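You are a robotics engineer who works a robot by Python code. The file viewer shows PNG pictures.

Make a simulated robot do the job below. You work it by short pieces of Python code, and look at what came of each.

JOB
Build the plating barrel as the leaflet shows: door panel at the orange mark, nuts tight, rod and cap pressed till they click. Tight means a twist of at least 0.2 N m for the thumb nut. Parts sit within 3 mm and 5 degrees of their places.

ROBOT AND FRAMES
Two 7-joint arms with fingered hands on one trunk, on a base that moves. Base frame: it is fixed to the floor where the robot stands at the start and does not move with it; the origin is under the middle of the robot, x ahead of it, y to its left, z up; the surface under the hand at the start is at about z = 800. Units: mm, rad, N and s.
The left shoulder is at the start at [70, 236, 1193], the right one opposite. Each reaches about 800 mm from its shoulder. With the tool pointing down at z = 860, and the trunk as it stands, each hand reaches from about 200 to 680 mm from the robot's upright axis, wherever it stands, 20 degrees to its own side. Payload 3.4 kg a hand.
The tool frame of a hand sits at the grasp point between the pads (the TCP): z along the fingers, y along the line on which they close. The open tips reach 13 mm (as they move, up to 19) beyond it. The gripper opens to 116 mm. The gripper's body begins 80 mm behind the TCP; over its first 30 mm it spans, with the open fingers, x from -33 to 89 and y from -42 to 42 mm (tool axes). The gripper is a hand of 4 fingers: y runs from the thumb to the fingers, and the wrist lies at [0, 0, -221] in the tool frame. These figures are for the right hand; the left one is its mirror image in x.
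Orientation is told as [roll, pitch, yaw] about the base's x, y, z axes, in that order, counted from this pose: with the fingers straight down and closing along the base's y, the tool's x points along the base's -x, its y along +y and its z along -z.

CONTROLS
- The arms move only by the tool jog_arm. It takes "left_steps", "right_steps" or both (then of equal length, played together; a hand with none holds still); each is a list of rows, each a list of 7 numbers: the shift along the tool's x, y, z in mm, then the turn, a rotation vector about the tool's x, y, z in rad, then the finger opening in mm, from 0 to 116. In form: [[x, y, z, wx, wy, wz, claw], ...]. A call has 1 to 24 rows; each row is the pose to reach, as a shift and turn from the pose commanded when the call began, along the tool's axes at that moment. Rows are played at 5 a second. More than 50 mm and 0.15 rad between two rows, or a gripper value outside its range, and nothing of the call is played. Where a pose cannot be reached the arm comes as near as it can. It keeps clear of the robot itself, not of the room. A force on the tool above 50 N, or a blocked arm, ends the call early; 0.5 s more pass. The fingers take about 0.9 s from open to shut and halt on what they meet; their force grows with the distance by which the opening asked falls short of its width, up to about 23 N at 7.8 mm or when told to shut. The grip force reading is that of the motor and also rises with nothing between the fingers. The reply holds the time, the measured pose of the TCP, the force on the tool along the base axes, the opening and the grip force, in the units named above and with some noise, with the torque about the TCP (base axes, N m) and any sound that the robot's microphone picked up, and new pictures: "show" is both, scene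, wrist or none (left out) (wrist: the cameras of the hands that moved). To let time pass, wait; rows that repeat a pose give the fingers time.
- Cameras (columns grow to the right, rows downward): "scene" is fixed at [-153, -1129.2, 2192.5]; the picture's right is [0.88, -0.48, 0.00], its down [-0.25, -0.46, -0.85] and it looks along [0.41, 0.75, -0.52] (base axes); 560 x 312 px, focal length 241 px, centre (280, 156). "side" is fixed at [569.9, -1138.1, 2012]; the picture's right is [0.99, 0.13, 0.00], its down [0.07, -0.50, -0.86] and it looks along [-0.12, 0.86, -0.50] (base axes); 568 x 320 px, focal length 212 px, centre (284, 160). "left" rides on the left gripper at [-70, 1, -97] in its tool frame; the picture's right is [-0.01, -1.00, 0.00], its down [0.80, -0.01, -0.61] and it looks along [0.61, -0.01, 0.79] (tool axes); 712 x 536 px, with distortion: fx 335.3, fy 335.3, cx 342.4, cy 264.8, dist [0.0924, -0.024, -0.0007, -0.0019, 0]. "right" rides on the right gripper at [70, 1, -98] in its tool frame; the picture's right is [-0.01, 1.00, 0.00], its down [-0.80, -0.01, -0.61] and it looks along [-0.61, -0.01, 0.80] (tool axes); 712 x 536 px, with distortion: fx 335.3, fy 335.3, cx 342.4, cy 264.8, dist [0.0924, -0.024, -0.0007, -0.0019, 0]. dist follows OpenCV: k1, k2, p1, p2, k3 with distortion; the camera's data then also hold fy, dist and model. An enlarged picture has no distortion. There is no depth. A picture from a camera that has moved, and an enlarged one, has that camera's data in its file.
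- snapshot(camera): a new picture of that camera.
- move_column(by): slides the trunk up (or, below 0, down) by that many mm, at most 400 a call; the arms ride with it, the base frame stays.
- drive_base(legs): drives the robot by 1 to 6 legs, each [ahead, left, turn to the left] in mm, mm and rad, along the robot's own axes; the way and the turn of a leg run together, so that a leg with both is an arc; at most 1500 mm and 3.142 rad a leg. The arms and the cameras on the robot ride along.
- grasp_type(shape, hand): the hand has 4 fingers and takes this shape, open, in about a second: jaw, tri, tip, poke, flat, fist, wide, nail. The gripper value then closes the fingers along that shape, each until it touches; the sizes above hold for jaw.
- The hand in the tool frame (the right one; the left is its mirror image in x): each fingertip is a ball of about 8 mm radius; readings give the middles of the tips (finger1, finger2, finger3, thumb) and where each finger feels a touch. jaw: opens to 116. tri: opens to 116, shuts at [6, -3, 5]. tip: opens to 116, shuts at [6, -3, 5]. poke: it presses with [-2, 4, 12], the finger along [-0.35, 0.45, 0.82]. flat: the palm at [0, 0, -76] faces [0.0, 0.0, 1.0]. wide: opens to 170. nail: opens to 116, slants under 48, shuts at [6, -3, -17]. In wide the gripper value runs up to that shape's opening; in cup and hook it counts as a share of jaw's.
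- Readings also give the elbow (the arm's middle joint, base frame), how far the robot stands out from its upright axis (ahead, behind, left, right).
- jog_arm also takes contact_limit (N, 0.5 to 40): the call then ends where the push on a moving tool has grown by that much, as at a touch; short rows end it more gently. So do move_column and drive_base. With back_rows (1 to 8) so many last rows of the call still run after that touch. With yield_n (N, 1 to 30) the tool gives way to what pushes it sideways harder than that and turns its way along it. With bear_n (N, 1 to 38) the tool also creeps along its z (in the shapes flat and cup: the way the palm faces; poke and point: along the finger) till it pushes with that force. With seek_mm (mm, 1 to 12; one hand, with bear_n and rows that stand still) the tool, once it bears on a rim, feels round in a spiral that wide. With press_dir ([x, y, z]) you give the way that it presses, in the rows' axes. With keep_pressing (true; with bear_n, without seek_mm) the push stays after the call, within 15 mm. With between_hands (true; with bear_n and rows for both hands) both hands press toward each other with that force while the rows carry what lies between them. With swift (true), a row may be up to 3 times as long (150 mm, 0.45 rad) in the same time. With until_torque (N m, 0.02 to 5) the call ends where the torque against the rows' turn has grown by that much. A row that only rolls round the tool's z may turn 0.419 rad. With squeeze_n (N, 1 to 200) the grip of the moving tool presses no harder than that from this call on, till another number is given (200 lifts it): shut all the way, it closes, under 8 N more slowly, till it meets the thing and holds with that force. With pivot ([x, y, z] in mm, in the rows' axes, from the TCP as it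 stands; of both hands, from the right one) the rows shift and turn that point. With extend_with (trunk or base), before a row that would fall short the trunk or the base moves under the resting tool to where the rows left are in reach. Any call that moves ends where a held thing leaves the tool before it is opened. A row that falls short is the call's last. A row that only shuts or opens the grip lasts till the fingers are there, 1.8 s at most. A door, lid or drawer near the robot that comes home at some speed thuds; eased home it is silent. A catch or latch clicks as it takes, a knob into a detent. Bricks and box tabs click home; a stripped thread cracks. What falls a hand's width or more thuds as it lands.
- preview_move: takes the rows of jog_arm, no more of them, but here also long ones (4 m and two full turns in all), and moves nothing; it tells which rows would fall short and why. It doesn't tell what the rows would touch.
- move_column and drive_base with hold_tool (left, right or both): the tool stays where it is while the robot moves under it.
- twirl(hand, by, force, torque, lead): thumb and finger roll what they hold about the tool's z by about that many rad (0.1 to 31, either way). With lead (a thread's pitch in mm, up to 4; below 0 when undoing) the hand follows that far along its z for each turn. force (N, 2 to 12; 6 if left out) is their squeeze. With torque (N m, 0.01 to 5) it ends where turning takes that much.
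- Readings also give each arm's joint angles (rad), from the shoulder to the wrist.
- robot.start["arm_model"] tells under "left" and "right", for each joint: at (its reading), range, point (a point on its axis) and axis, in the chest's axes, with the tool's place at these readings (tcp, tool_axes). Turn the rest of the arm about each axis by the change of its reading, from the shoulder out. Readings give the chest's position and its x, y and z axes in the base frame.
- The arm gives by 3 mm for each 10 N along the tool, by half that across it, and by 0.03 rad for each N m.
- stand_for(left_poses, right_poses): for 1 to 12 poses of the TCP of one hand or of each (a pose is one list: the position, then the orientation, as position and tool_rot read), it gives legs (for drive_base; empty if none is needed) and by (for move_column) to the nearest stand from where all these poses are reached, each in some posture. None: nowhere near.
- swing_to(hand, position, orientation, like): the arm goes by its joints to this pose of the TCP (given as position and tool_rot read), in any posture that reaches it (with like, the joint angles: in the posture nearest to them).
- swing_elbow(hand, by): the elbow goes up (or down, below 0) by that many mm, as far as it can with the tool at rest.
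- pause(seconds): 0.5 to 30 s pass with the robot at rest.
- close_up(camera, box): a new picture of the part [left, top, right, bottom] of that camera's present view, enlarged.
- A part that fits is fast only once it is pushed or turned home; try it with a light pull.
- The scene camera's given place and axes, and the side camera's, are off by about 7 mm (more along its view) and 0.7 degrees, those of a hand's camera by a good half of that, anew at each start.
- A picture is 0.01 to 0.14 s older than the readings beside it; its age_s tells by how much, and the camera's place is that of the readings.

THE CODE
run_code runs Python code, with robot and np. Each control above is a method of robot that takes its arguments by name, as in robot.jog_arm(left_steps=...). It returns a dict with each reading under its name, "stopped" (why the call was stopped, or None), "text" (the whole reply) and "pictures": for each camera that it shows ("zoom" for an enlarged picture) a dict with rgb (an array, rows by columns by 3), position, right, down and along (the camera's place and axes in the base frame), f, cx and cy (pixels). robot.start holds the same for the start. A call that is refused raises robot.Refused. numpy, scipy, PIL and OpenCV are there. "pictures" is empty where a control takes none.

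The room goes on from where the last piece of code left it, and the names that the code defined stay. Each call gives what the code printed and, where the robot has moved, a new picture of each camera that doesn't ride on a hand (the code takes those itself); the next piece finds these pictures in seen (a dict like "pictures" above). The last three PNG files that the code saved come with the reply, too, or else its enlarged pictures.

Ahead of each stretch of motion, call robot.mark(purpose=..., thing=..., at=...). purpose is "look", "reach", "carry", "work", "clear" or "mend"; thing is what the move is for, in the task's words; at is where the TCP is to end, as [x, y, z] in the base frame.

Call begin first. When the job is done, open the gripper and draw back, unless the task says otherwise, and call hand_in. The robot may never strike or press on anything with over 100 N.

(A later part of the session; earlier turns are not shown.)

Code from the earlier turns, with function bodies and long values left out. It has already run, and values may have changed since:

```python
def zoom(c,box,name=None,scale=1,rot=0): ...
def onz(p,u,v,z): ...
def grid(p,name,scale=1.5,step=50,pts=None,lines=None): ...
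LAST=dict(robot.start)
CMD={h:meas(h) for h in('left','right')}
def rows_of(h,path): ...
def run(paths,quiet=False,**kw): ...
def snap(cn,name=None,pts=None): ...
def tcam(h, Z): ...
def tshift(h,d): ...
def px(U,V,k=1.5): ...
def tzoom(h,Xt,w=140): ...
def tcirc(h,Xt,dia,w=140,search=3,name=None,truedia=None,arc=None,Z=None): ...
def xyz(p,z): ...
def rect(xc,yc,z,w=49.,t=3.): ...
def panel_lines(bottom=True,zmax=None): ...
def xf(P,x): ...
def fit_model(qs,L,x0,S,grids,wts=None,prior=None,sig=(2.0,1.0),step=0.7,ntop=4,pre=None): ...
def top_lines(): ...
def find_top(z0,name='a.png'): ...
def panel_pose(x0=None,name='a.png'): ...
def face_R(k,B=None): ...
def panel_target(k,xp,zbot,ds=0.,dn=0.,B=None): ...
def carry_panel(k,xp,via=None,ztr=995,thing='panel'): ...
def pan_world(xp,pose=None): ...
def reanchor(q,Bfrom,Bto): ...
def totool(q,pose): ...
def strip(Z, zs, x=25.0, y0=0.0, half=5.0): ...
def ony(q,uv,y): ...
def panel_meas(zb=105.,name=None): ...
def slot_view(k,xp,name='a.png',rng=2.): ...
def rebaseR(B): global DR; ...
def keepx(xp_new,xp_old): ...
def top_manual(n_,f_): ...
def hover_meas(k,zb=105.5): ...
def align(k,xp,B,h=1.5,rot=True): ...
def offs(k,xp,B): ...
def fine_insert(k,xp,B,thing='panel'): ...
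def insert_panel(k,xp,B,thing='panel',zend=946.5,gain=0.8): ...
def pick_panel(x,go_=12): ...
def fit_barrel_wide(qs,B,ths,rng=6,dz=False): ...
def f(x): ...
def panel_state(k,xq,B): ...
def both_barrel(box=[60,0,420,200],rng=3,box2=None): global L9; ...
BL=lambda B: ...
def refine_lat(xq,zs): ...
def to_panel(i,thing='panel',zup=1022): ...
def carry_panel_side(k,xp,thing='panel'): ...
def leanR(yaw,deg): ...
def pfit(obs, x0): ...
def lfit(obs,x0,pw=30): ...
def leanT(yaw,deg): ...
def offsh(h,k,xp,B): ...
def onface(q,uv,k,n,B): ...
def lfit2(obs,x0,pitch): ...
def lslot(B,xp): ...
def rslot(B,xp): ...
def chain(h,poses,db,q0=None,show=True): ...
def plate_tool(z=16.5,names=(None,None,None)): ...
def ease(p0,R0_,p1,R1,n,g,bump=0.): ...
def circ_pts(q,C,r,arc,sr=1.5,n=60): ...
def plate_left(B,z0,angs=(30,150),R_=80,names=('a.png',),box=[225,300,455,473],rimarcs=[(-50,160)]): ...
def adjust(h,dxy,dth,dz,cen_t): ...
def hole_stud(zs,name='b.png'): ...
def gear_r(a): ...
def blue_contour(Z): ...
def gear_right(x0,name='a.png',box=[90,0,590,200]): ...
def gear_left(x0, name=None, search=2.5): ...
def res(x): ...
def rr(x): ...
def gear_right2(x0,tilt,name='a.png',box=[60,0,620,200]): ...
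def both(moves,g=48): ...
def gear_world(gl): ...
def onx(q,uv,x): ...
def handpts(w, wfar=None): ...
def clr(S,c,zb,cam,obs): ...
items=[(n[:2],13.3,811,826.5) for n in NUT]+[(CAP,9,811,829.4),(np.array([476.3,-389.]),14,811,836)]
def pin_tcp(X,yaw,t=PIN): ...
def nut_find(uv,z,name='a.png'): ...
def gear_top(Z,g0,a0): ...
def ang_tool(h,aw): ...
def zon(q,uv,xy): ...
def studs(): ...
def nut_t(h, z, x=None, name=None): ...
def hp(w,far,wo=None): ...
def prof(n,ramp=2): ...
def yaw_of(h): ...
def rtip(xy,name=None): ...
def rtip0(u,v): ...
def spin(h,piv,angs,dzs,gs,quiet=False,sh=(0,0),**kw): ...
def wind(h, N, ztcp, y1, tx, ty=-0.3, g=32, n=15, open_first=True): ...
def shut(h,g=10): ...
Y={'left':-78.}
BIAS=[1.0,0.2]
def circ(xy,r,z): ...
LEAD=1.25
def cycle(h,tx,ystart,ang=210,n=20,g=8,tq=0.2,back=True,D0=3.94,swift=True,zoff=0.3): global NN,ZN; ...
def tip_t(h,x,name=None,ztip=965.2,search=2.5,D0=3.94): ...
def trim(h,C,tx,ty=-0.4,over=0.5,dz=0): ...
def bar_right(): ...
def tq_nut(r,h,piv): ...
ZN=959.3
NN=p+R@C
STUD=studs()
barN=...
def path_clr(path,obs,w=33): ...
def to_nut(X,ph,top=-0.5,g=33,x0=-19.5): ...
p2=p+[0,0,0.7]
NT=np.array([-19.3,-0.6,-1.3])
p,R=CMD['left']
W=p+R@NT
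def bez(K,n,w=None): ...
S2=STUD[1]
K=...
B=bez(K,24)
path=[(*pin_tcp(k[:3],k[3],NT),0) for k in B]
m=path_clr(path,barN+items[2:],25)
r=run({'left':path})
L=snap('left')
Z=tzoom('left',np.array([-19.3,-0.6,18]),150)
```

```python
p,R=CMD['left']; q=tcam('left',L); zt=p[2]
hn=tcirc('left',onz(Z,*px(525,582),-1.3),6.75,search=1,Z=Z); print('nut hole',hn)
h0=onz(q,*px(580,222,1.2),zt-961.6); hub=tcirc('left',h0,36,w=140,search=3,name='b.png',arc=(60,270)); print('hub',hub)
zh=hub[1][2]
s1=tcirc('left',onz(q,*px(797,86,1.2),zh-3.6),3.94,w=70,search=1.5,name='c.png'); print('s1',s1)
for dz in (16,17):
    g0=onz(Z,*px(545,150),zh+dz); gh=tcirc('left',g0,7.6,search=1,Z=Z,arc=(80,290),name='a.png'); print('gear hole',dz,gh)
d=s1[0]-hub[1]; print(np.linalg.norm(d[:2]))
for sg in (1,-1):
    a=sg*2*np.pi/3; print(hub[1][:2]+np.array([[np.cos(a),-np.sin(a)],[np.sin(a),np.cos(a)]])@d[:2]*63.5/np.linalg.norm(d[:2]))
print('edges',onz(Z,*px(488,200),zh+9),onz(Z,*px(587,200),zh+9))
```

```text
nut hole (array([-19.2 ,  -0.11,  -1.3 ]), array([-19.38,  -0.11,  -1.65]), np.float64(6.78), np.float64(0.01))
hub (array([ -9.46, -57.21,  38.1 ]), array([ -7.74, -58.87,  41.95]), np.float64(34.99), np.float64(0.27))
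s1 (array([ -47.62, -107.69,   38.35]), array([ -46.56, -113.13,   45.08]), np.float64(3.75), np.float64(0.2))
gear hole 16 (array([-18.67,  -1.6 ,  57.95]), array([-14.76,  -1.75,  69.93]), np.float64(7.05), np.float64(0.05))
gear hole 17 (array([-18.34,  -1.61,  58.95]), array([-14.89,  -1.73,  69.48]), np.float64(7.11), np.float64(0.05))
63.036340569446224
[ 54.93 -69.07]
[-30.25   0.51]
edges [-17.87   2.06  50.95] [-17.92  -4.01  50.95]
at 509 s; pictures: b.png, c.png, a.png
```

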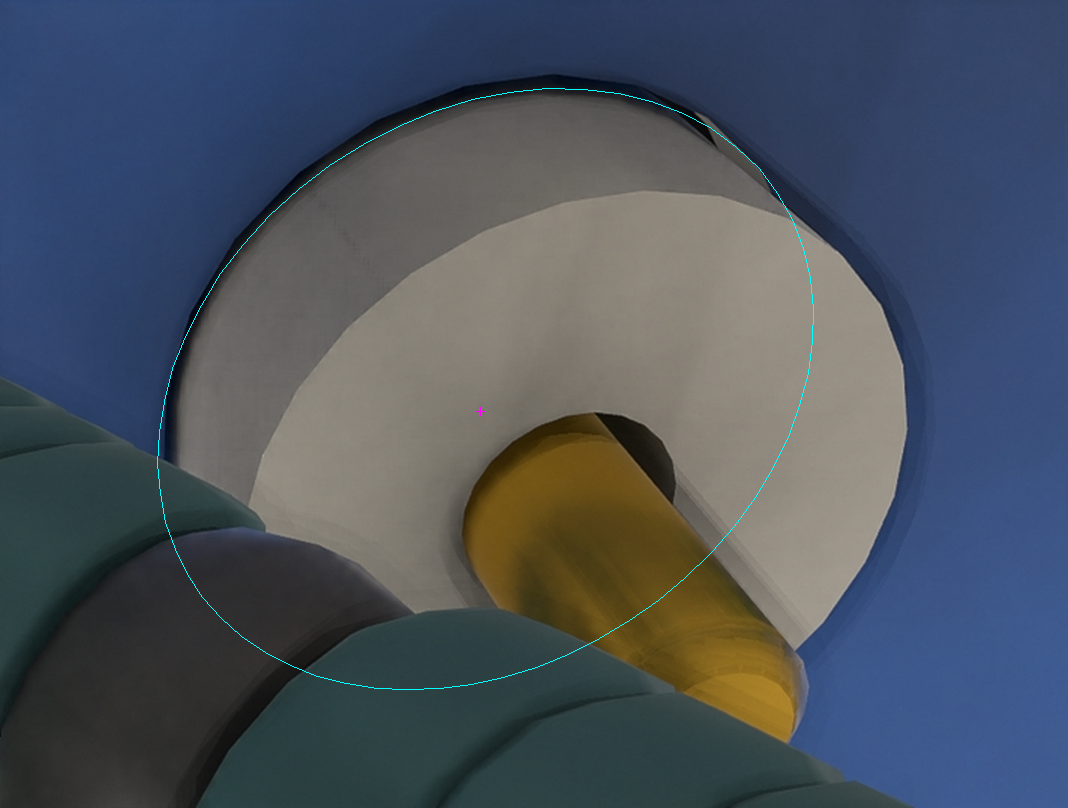

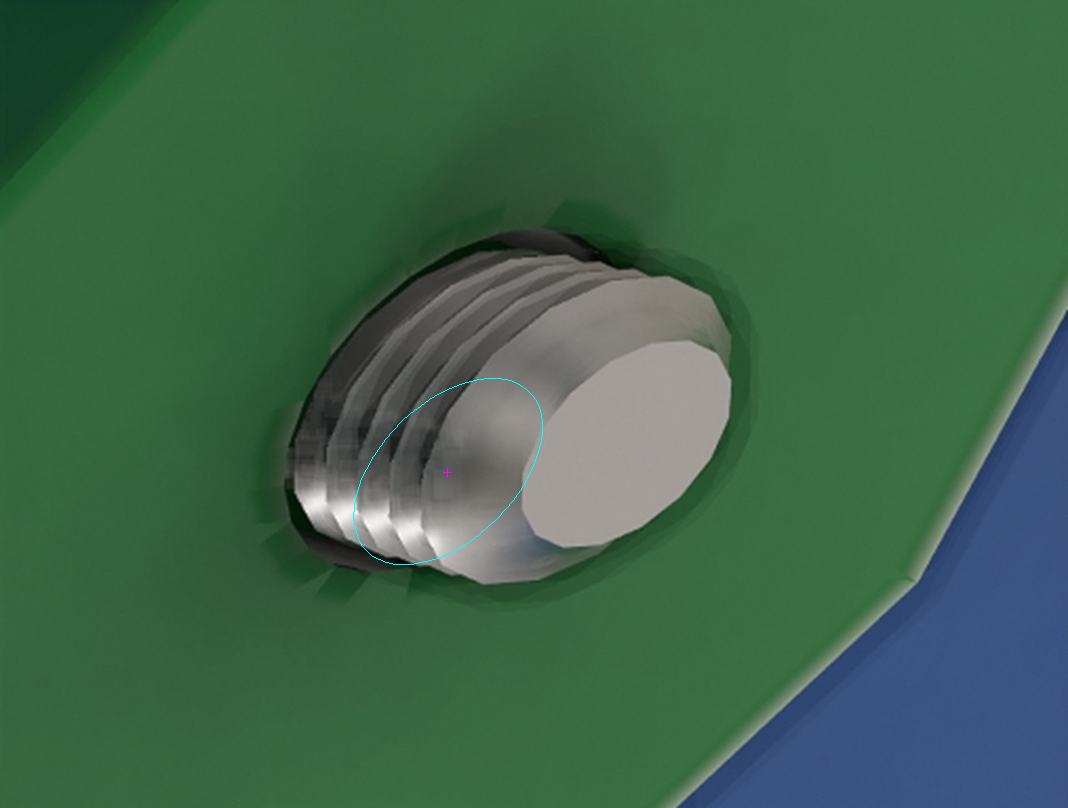

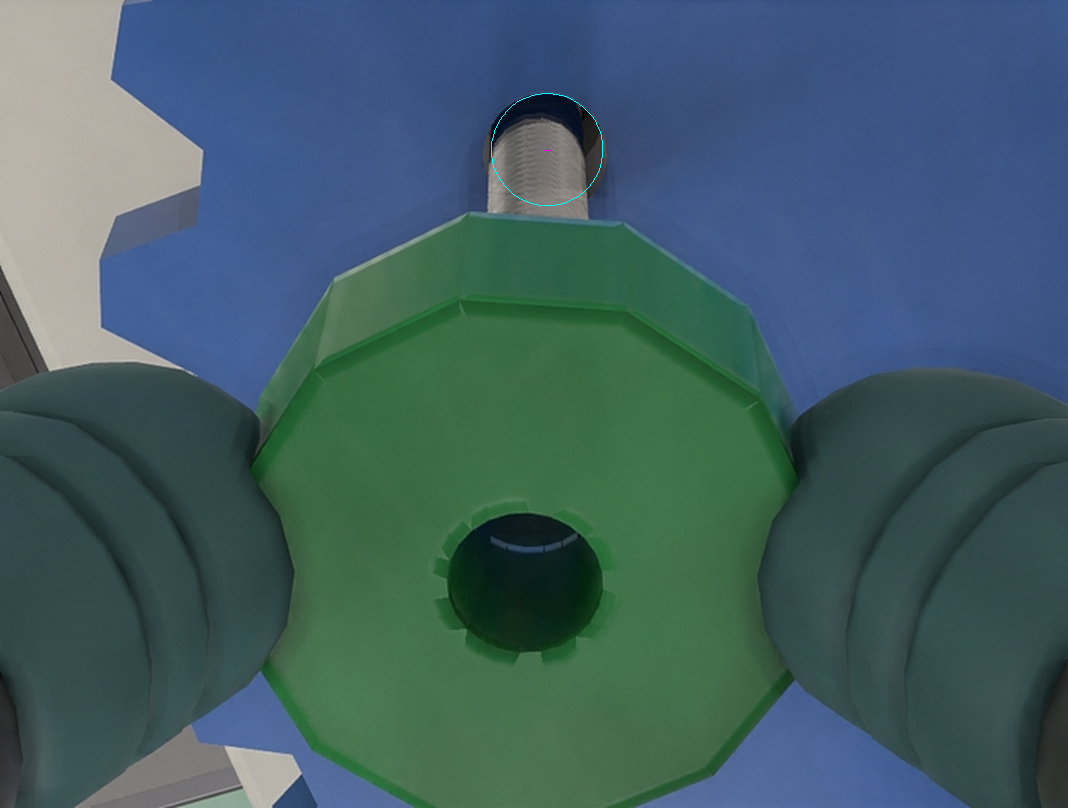

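```python
Zh=tzoom('left',h0,140); zh=0.5*(p[2]+LAST['left_position'][2])-961.6
hub=tcirc('left',onz(Zh,*px(570,483),zh),36,search=1.5,name='b.png',arc=(100,320),Z=Zh); print('hub',hub)
Zs=tzoom('left',onz(q,*px(797,86,1.2),38.35),70)
s1=tcirc('left',onz(Zs,*px(628,443),zh-3.6),3.94,search=0.5,name='c.png',Z=Zs); print('s1',s1)
H=hub[0]; d=s1[0]-H; print(np.linalg.norm(d[:2]))
a=-2*np.pi/3; print(H[:2]+np.array([[np.cos(a),-np.sin(a)],[np.sin(a),np.cos(a)]])@d[:2]*63.5/np.linalg.norm(d[:2]))
for dz in (16,17):
    print('hole',[onz(Z,*px(*uv),zh+dz) for uv in ((483,152),(607,152),(546,93))])
print('edges',onz(Z,*px(488,200),zh+9),onz(Z,*px(587,200),zh+9))
```

```text
hub (array([ -4.07, -63.18,  37.15]), array([ -3.94, -63.31,  37.42]), np.float64(35.93), np.float64(0.05))
s1 (array([ -48.94, -107.38,   33.55]), array([ -49.09, -106.57,   32.57]), np.float64(3.97), np.float64(0.01))
62.98775198663767
[-20.04  -1.72]
hole [array([-20.08,   2.38,  53.15]), array([-20.14,  -5.24,  53.15]), array([-23.67,  -1.45,  53.15])]
hole [array([-19.75,   2.4 ,  54.15]), array([-19.81,  -5.28,  54.15]), array([-23.36,  -1.47,  54.15])]
edges [-19.54   2.    46.15] [-19.59  -3.87  46.15]
at 509 s; pictures: b.png, c.png
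```

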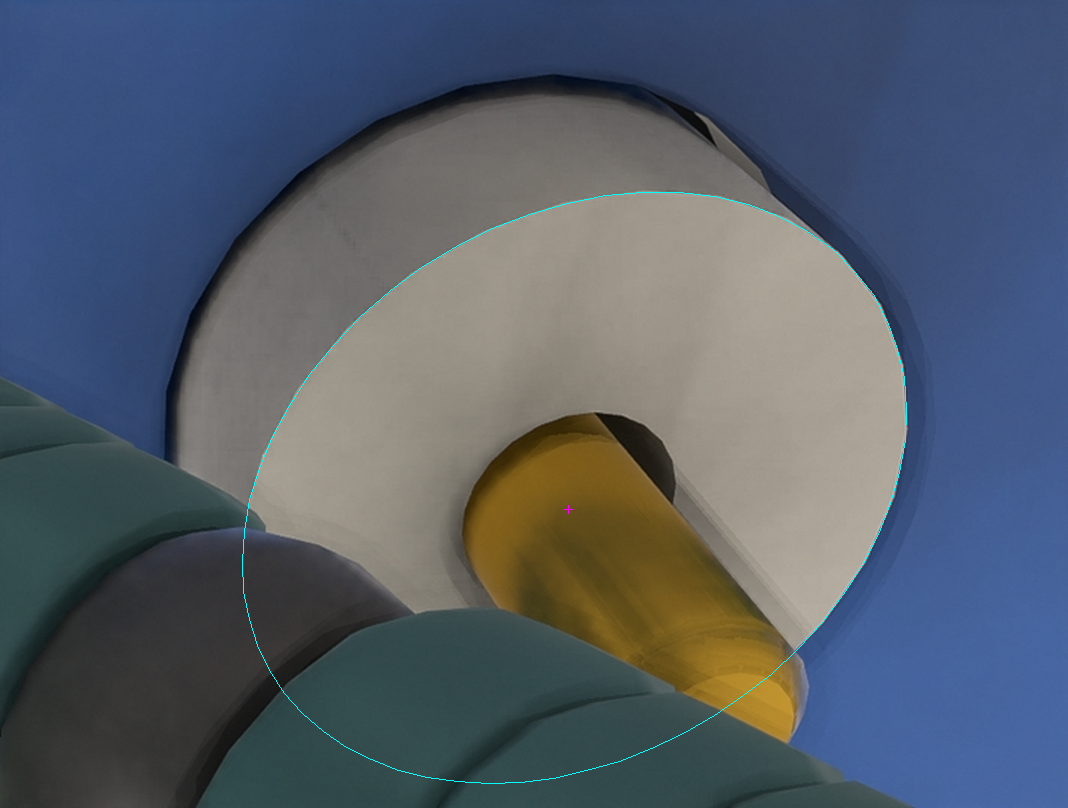

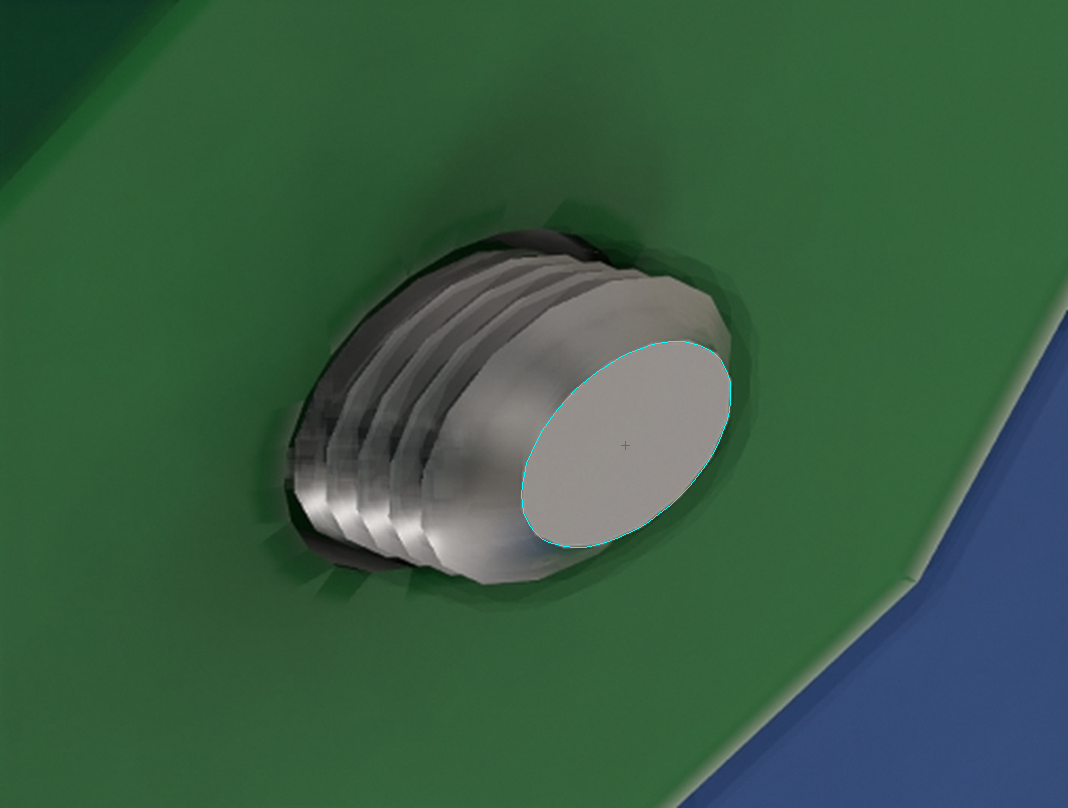

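```python
p,R=CMD['left']; d=np.array([-0.5,-0.85,0]); z0=p[2]
path=[(p+R@(d*min(1,s/10)+[0,0,s]),R,0) for s in (6,12,17,21,25,29,33,35.5,37)]
r=run({'left':path},contact_limit=3)
print(z0-CMD['left'][0][2])
Z=tzoom('left',np.array([-19.3,-0.3,-1.5]),110); grid(Z,'a.png',1.2,50)
grid(zoom('right',[350,385,420,438]),'b.png',1.2,50)
```

```text
left p [286.7, -135.5, 962.1] rot [-0.06, -0.06, 71.39] F [1.4, -1.0, 0.7] T [0.0, 0.02, -0.01] w 15.0 gf 9.5 q [0.799, 1.121, -1.473, 2.32, -2.232, 1.37, 0.93]
  > left_touch: [[-19.6, 12.3, 3.9], -, -, [-17.5, -12.0, 4.2]]
  > left joints allow a turn about the tool's z of: [4.014, -2.094]
37.0
at 512 s; pictures: scene, side, a.png, b.png
```

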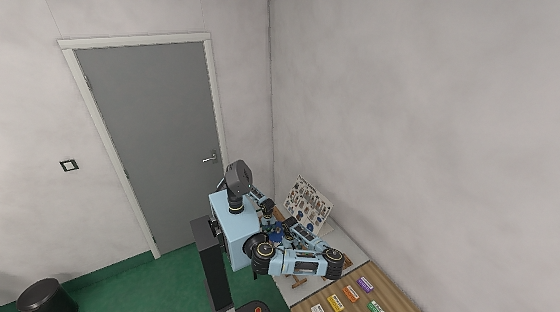

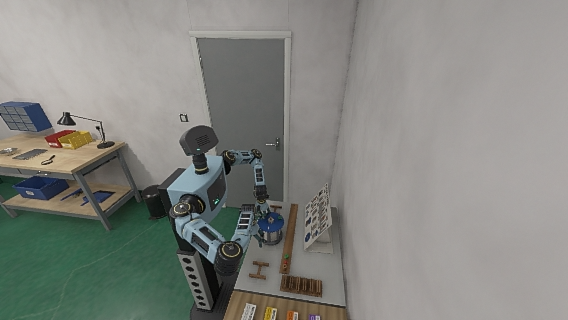

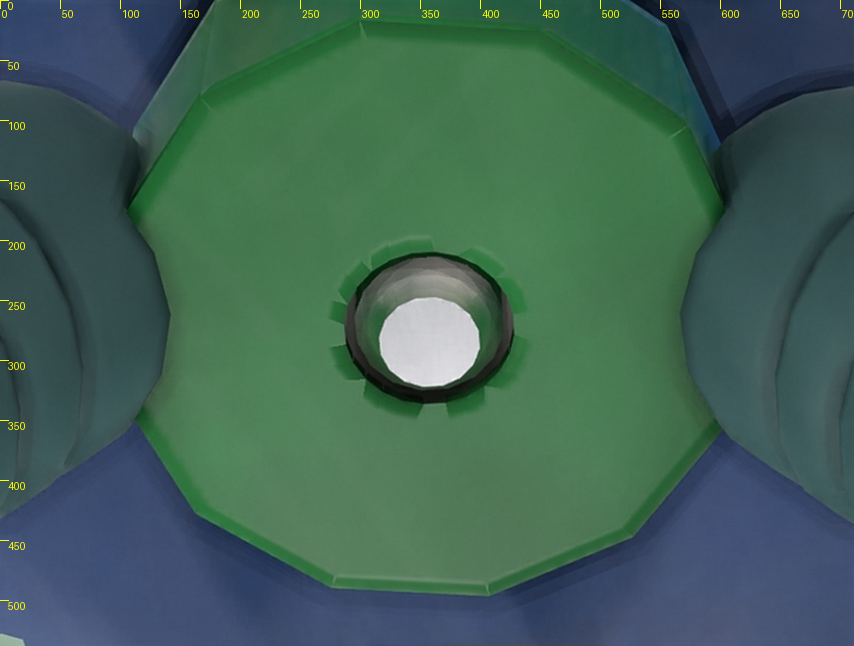

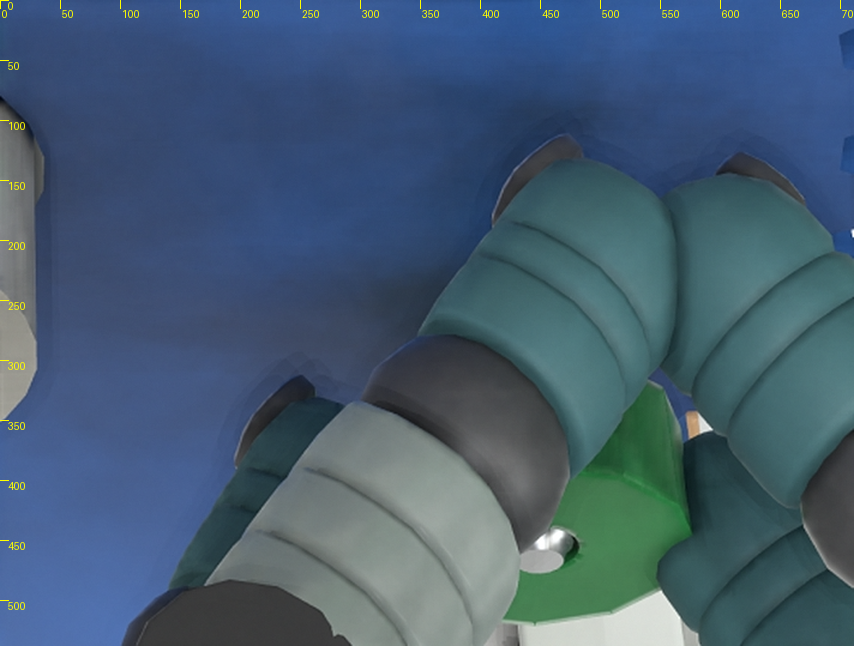

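```python
def shut(h,g=0,sq=12):
    p,R=CMD[h]; r=run({h:[(p,R,g)]},quiet=True,squeeze_n=sq); print('  grip',r[h+'_grasp_force'],'F',r[h+'_ft_force'],'touch',r.get(h+'_touch')); return r
def stroke(h,C,yend,n=19,tq=0.17,swift=True,extra=0.,D0=3.97,**kw):
    global ZN,NN,TOT
    ang=Y[h]-yend; u=prof(n,1 if swift else 0)
    if swift: kw['swift']=True
    r=spin(h,[C[0],C[1],0],np.radians(ang)*u,(LEAD*ang/360+extra)*u,[0]*n,quiet=True,until_torque=tq,**kw)
    if r['stopped']: ang=(Y[h]-np.degrees(r[h+'_tool_rot'][2]))%360
    Y[h]-=ang; ZN-=LEAD*ang/360; TOT+=ang
    print('  turned %.0f (sum %.0f)'%(ang,TOT),'F',r[h+'_ft_force'],'T %.2f'%tq_nut(r,h,C),'z',r[h+'_position'][2],'q7',r[h+'_joint angles'][6],r['stopped'],r.get('heard'))
    C,dd=tip_t(h,C[0],D0=D0,name='a.png'); p,R=CMD[h]; NN=p+R@C; print('  end',C,dd,NN[:2],'ZN %.2f'%ZN)
    return r,C
def rewind(h,y1,tx,zoff=0.4,n=14,D0=3.97):
    r=wind(h,NN,ZN+zoff,y1,tx+BIAS[0],BIAS[1],n=n); C,dd=tip_t(h,tx,D0=D0,name='b.png'); print('  start',C,dd,r[h+'_ft_force']); return C
ZN=964.0; TOT=0; BIAS=[0,-0.3]
C,dd=tip_t('left',-19.3,D0=3.97); print(C,dd)
robot.mark(purpose='work',thing='thumb nut 2',at=pin_tcp(xyz(S2,963),-140,NT)[0].round().tolist())
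r,C=stroke('left',C,-140,extra=0.3)
if not r['stopped']: C=rewind('left',74,-19.0)
grid(zoom('right',[350,385,420,438]),'c.png',1.2,50)
```

```text
[-19.09  -0.41  -2.84] 3.97
  turned 212 (sum 212) F [-0.1, -2.2, 0.3] T 0.01 z 961.1 q7 -2.826 None None
  end [-20.28  -0.73  -3.75] 3.96 [ 293.46 -117.5 ] ZN 963.26
  start [-20.28   0.14  -1.73] 3.99 [0.1, 0.5, 1.6]
at 520 s; pictures: scene, side, a.png, b.png, c.png
```

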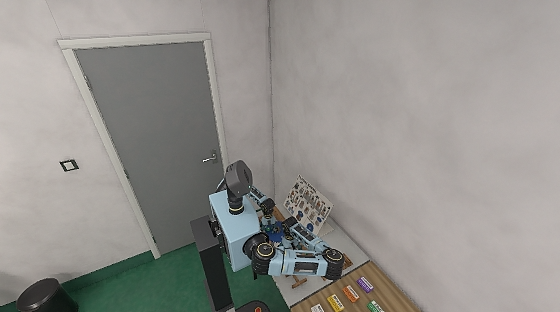

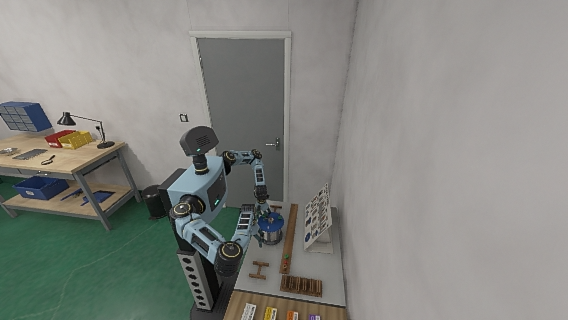

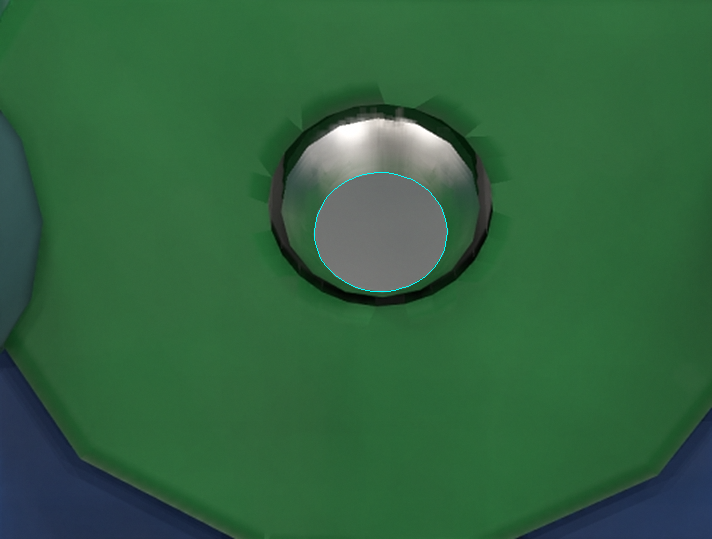

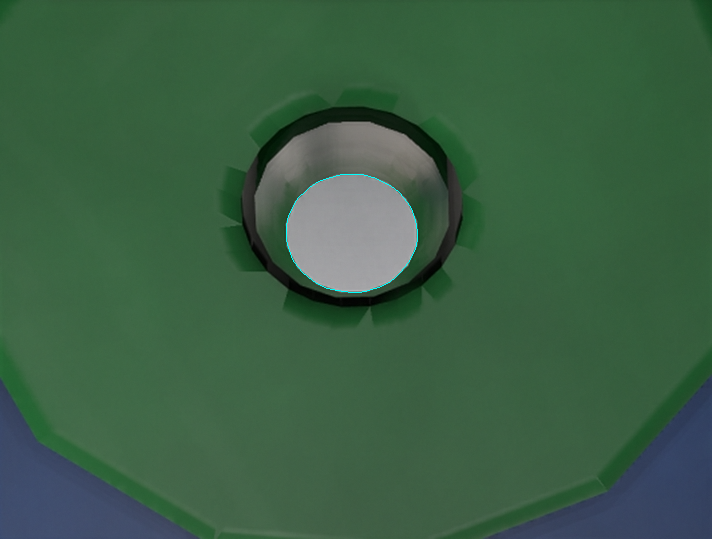

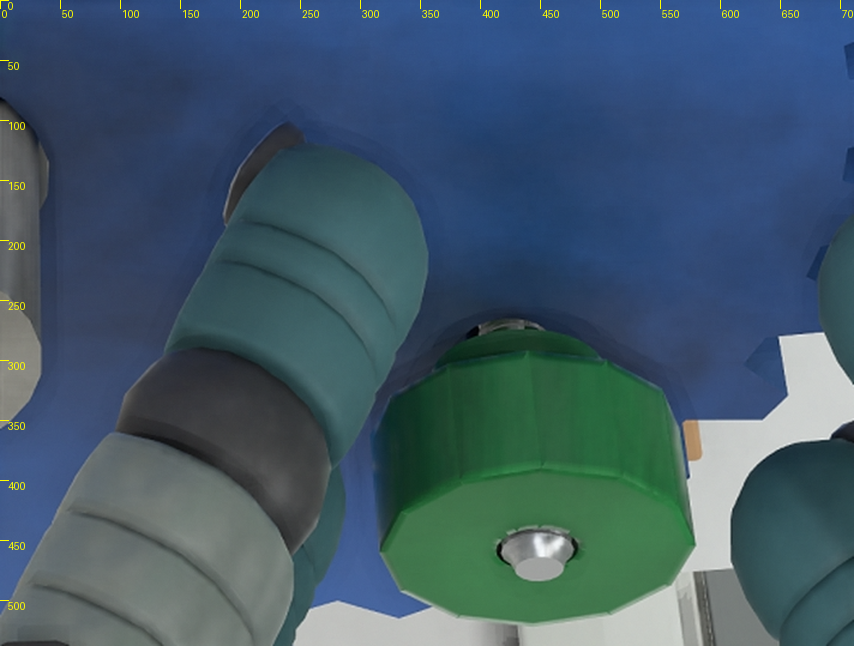

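```python
BIAS=[0.9,-0.4]
for i in range(3):
    shut('left'); r,C=stroke('left',C,-141)
    if r['stopped']: break
    C=rewind('left',74,-19.0)
    if abs(C[0]+19)>2.2 or abs(C[1])>2.2: print('off centre'); break
grid(zoom('right',[350,385,420,438]),'c.png',1.2,50)
```

```text
grip 0.1 F [0.0, -0.1, 0.2] touch None
  turned 215 (sum 427) F [1.2, -0.5, -0.7] T 0.01 z 963.8 q7 -2.848 None None
  end [-22.34   1.2   -1.95] 3.98 [ 292.46 -118.27] ZN 962.52
  start [-21.08  -0.89  -2.64] 3.95 [0.6, 0.6, -0.7]
  grip 1.5 F [1.0, -0.7, 0.4] touch [None, None, None, [-20.3, -13.1, 5.3]]
  turned 215 (sum 642) F [-1.8, -1.6, 1.8] T 0.01 z 960.1 q7 -2.864 None None
  end [-21.67  -1.01  -3.95] 3.96 [ 293.22 -115.83] ZN 961.77
  start [-19.59  -0.79  -3.44] 3.98 [0.4, 0.4, 0.1]
  grip 0.1 F [-0.6, 0.3, 0.3] touch [[-19.2, 11.6, 5.0], None, None, None]
  turned 215 (sum 857) F [-1.9, -0.8, -0.6] T -0.03 z 960.3 q7 -2.85 None None
  end [-20.18  -1.26  -4.37] 3.97 [ 293.24 -114.5 ] ZN 961.02
  start [-19.94  -0.41  -4.08] 3.97 [0.2, -0.5, -0.2]
at 550 s; pictures: scene, side, a.png, b.png, c.png
```

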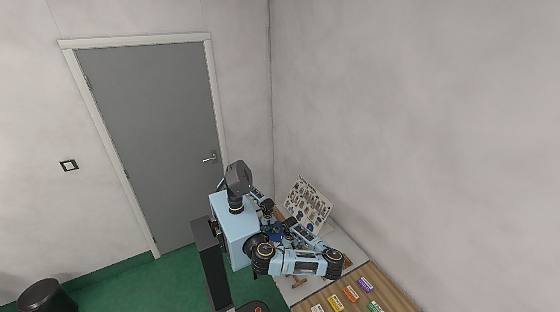

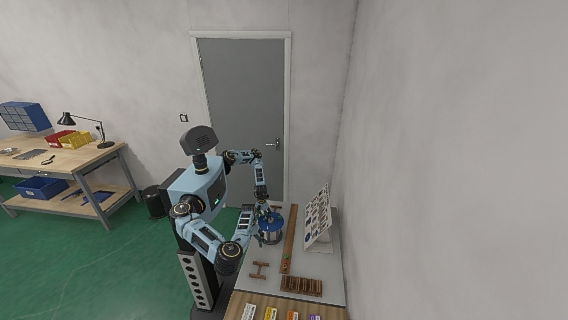

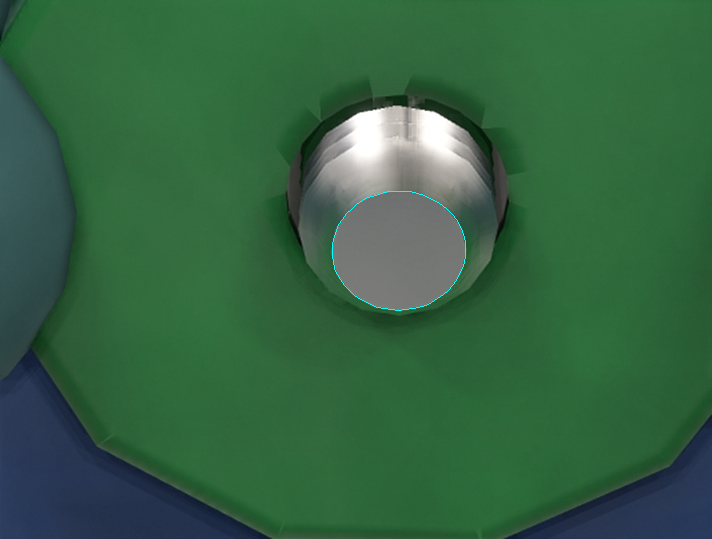

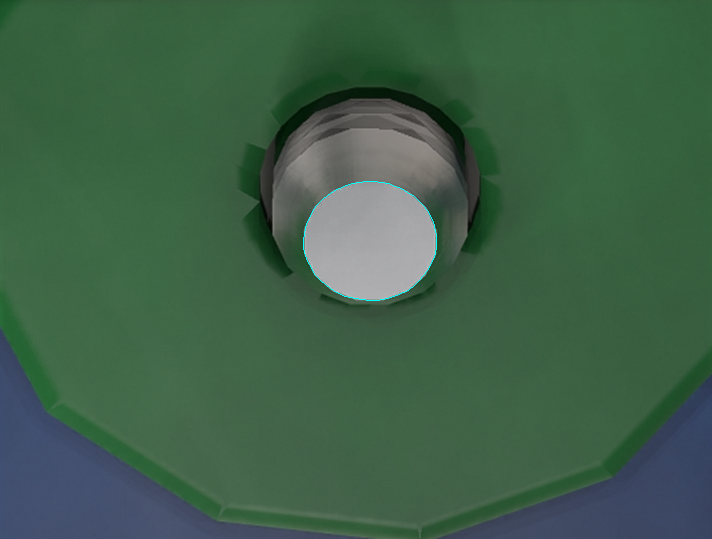

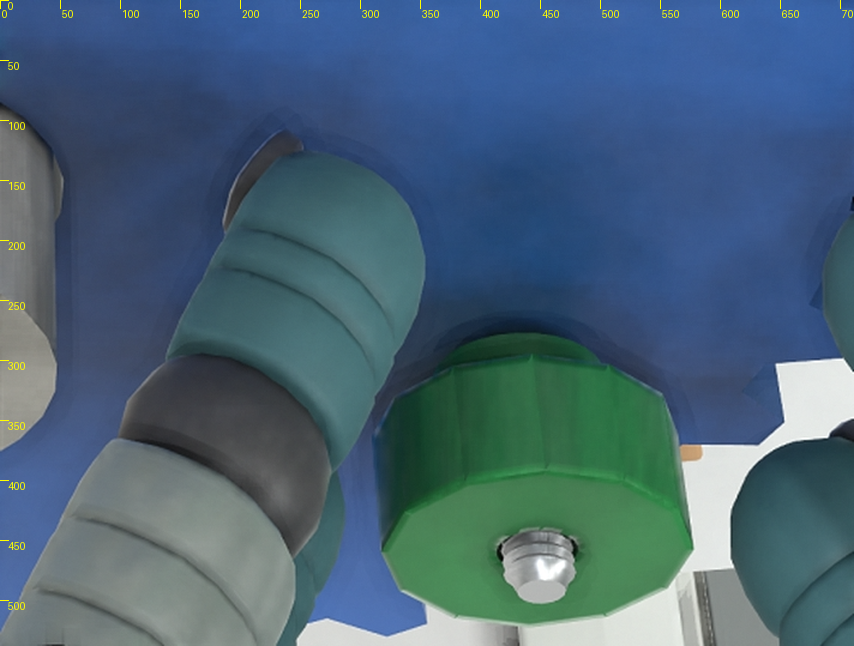

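```python
def shut(h,g=0,sq=12):
    p,R=CMD[h]; r=run({h:[(p,R,g)]*2},quiet=True,squeeze_n=sq); print('  grip',r[h+'_grasp_force'],'F',r[h+'_ft_force'],'touch',r.get(h+'_touch')); return r
ZN=961.25
shut('left'); r,C=stroke('left',C,-141)
if not r['stopped']:
    C=rewind('left',74,-19.0,zoff=0.6)
    if abs(C[0]+19)<2.2 and abs(C[1])<2.2:
        shut('left',sq=15); r,C=stroke('left',C,-141,n=23,tq=0.2)
grid(zoom('right',[350,385,420,438]),'c.png',1.2,50)
```

```text
grip 12.4 F [0.3, 0.6, 0.7] touch [[-20.1, 12.3, 4.2], None, None, [-16.7, -12.8, 3.9]]
  turned 215 (sum 1072) F [-1.5, -1.5, -1.0] T 0.01 z 960.7 q7 -2.857 None None
  end [-20.71  -0.25  -4.52] 3.97 [ 293.25 -113.34] ZN 960.50
  start [-19.32  -1.42  -4.74] 3.97 [-0.2, 0.2, 0.7]
  grip 15.0 F [-1.0, 2.1, -0.2] touch [[-19.2, 12.0, 3.0], None, None, [-16.9, -14.4, 3.9]]
  turned 215 (sum 1287) F [-3.1, 1.1, 0.2] T 0.03 z 958.7 q7 -2.857 None None
  end [-19.32  -1.75  -5.86] 3.99 [ 294.37 -112.19] ZN 959.76
at 568 s; pictures: scene, side, b.png, a.png, c.png
```

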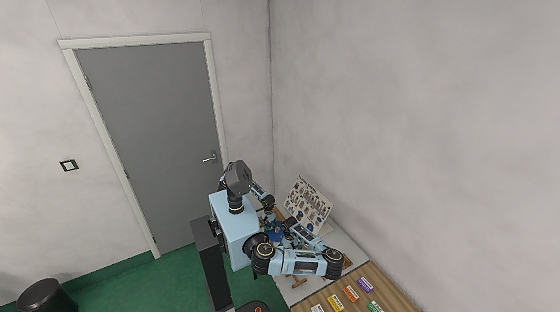

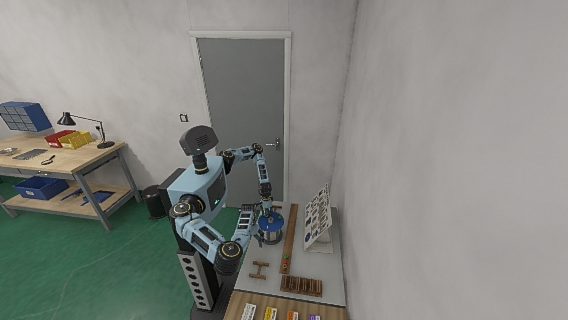

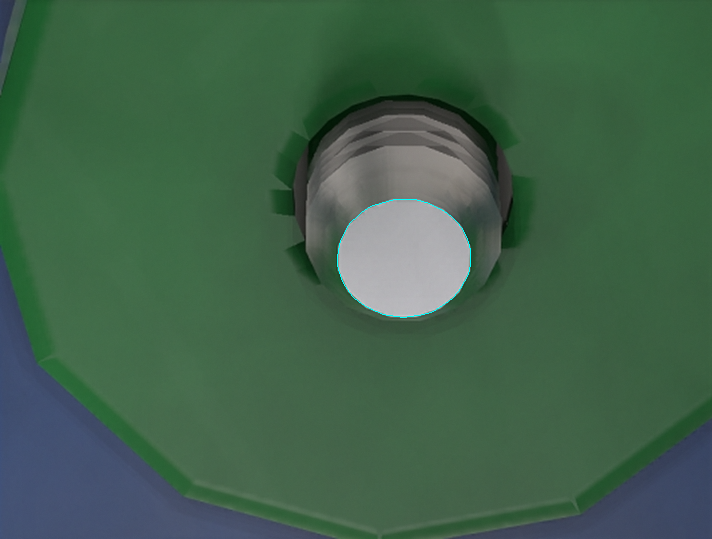

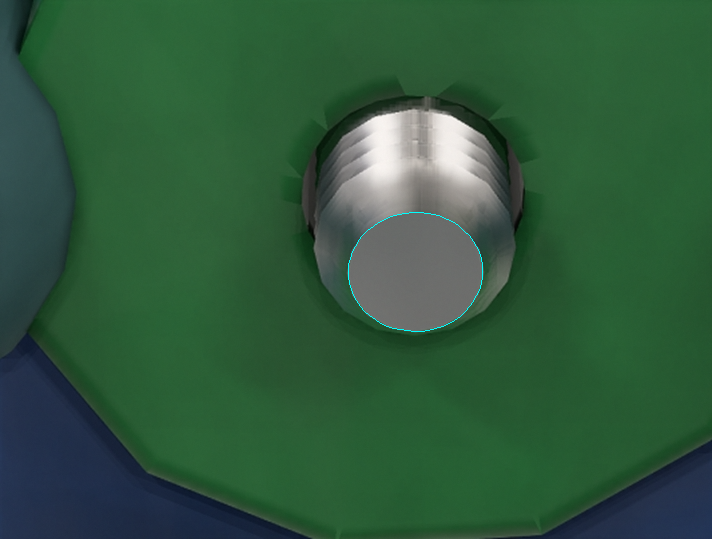

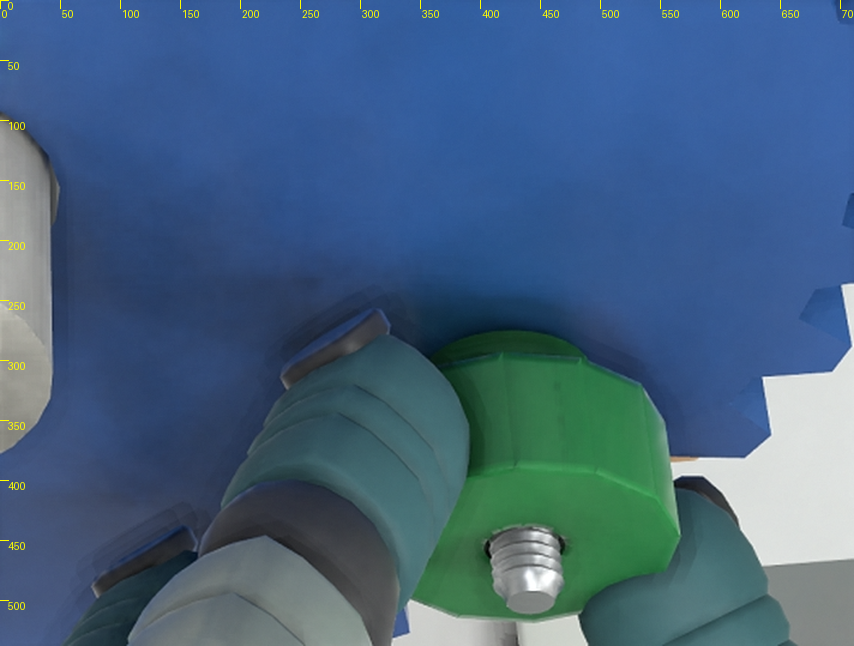

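```python
ZN=960.0; BIAS=[0.9,0.0]
C=rewind('left',74,-18.7,zoff=0.5); print(LAST['left_fingertips'])
```

```text
start [-19.82   0.54  -5.22] 3.98 [0.4, 0.8, 0.1]
[[-18.7, 23.7, 4.6], [18.9, 23.8, 5.9], [19.6, -25.3, 5.1], [-19.5, -23.5, 5.6]]
at 572 s; pictures: scene, side, b.png
```

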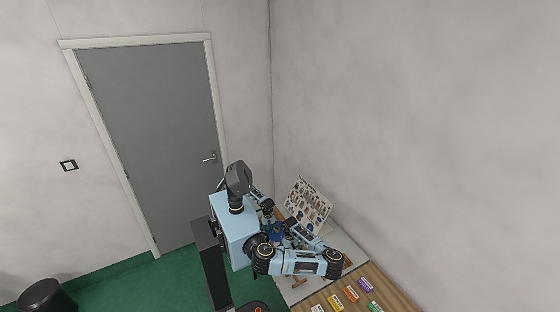

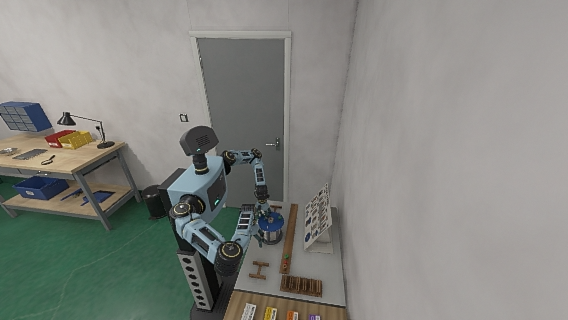

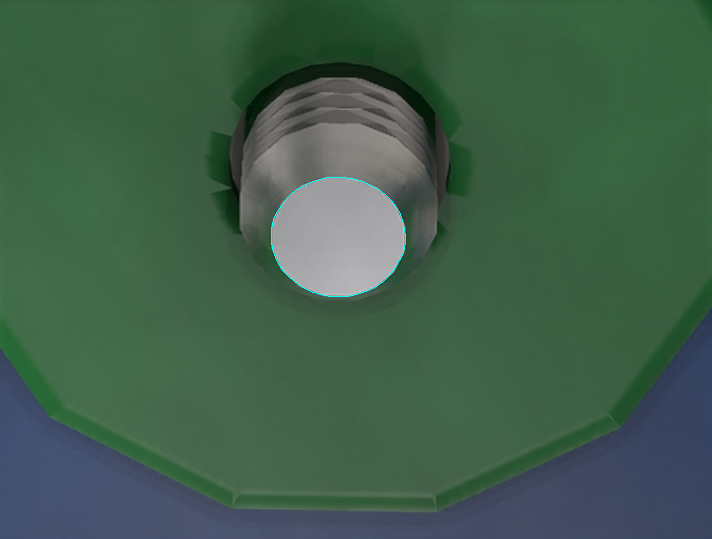

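```python
p,R=CMD['left']; p2=tshift('left',[-0.9,0.7,0])
r=run({'left':[(p2,R,26),(p2,R,0),(p2,R,0)]},squeeze_n=21,quiet=True); print(r['left_grasp_force'],r['left_ft_force'],r['left_wrist_torque'])
r,C=stroke('left',[-19.1,-0.2],74-190,n=24,tq=0.3,swift=False)
print(r['left_wrist_torque'],r['left_grasp_force'])
grid(zoom('right',[350,385,420,438]),'c.png',1.2,50)
```

```text
0.1 [0.6, 0.7, -1.0] [-0.02, -0.02, 0.0]
  turned 190 (sum 1477) F [-2.2, 0.2, -0.1] T 0.03 z 957.8 q7 -2.443 None None
  end [-19.9  -0.1  -6.4] 3.97 [ 294.23 -110.7 ] ZN 959.34
[0.03, -0.02, -0.01] 21.0
at 579 s; pictures: scene, side, a.png, c.png
```

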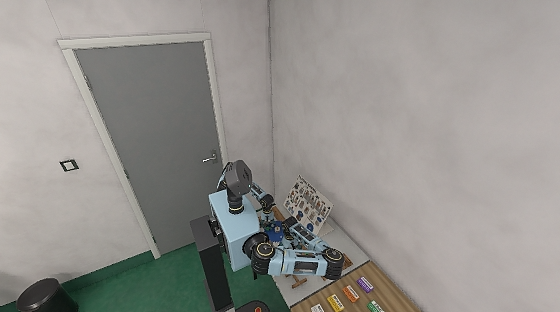

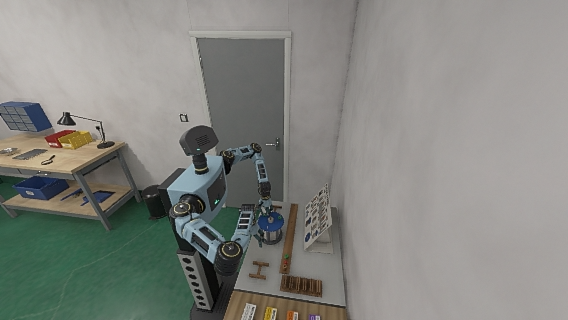

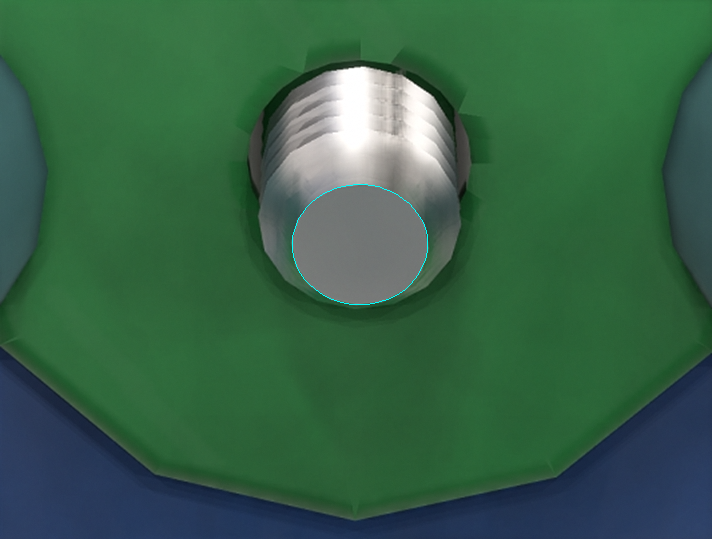

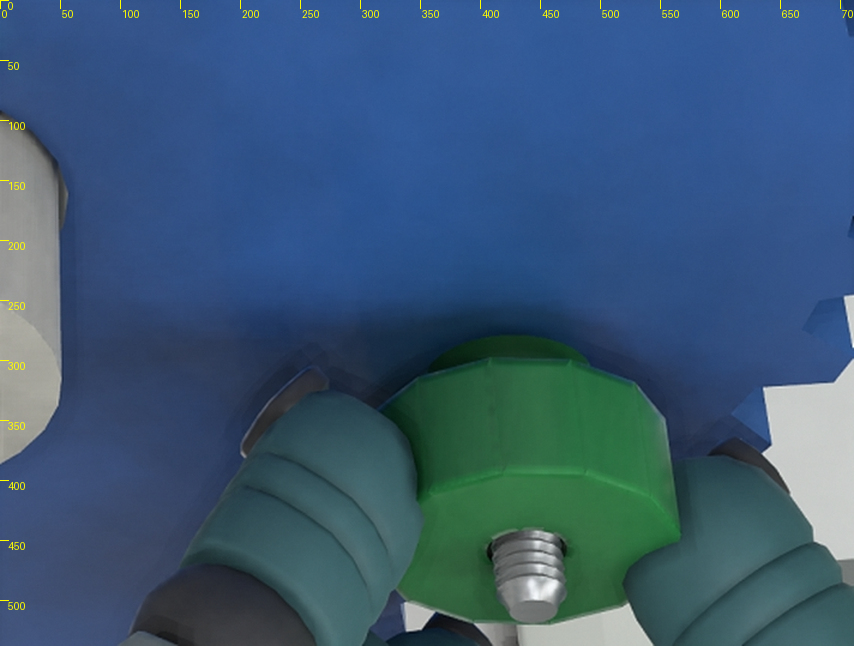

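```python
ZN=959.5; BIAS=[0.9,-0.2]
C=rewind('left',34,-18.3,zoff=0.7,n=11); print(LAST['left_fingertips'],LAST['left_position'])
```

```text
Traceback (most recent call last):
  File "code228", line 2, in <module>
    C=rewind('left',34,-18.3,zoff=0.7,n=11); print(LAST['left_fingertips'],LAST['left_position'])
  File "code223", line 14, in rewind
    r=wind(h,NN,ZN+zoff,y1,tx+BIAS[0],BIAS[1],n=n); C,dd=tip_t(h,tx,D0=D0,name='b.png'); print('  start',C,dd,r[h+'_ft_force']); return C
                                                         ~~~~~^^^^^^^^^^^^^^^^^^^^^^^^^
  File "code201", line 16, in tip_t
    dd=2*r; e=np.median(abs(s.fun)); assert abs(dd-D0)<0.15 and e<0.06,(C,dd,e)
                                            ^^^^^^^^^^^^^^^^^^^^^^^^^^
AssertionError: (array([-18.15,   0.89,  -6.  ]), np.float64(3.7999120042592285), np.float64(0.11470030005727971))
at 583 s; pictures: scene, side, b.png
```

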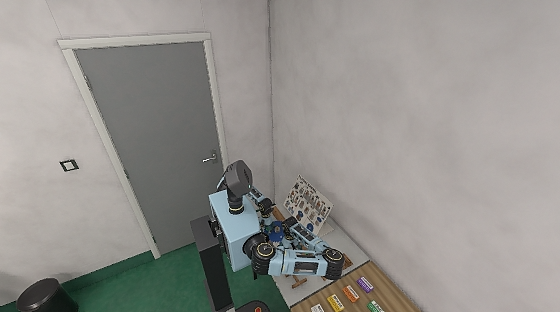

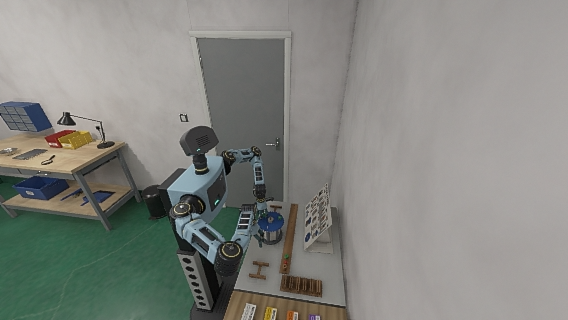

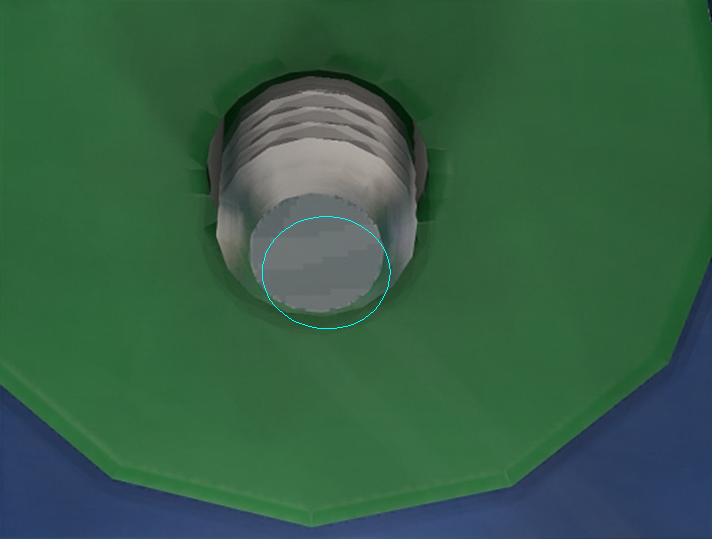

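```python
p,R=CMD['left']; p2=tshift('left',[0,1.2,0])
r=run({'left':[(p2,R,0)]*4},squeeze_n=23,quiet=True); print(r['left_grasp_force'],r['left_ft_force'],r['left_wrist_torque'],Y)
u=np.arange(1,25)/24; piv=[-18.9,-0.1,0]
r=spin('left',piv,np.radians(165)*u,0.3*u,[0]*24,until_torque=0.3)
print('torque about nut %.3f'%tq_nut(r,'left',piv))
grid(tzoom('left',np.array([-19,0,-4.]),90),'a.png',1.2,50)
grid(zoom('right',[350,385,420,438]),'c.png',1.2,50)
```

```text
11.7 [0.4, -0.3, -0.8] [-0.01, -0.02, 0.01] {'left': 34}
left p [299.0, -90.4, 957.5] rot [0.0, 0.29, -102.33] F [0.1, -0.4, -0.1] T [0.01, -0.02, 0.25] w 14.1 gf 23.2 q [1.07, 1.251, -1.742, 2.283, -2.147, 1.211, -2.199]
  > left_touch: [[-18.9, 11.6, 3.6], -, -, [-17.6, -12.1, 3.1]]
  > left joints allow a turn about the tool's z of: [0.873, -5.236]
  > stopped in row 21 (left hand): the torque grew by the amount asked; the commanded pose is now the measured one
STOPPED stopped in row 21 (left hand): the torque grew by the amount asked; the commanded pose is now the measured one
torque about nut 0.247
at 590 s; pictures: scene, side, a.png, c.png
```

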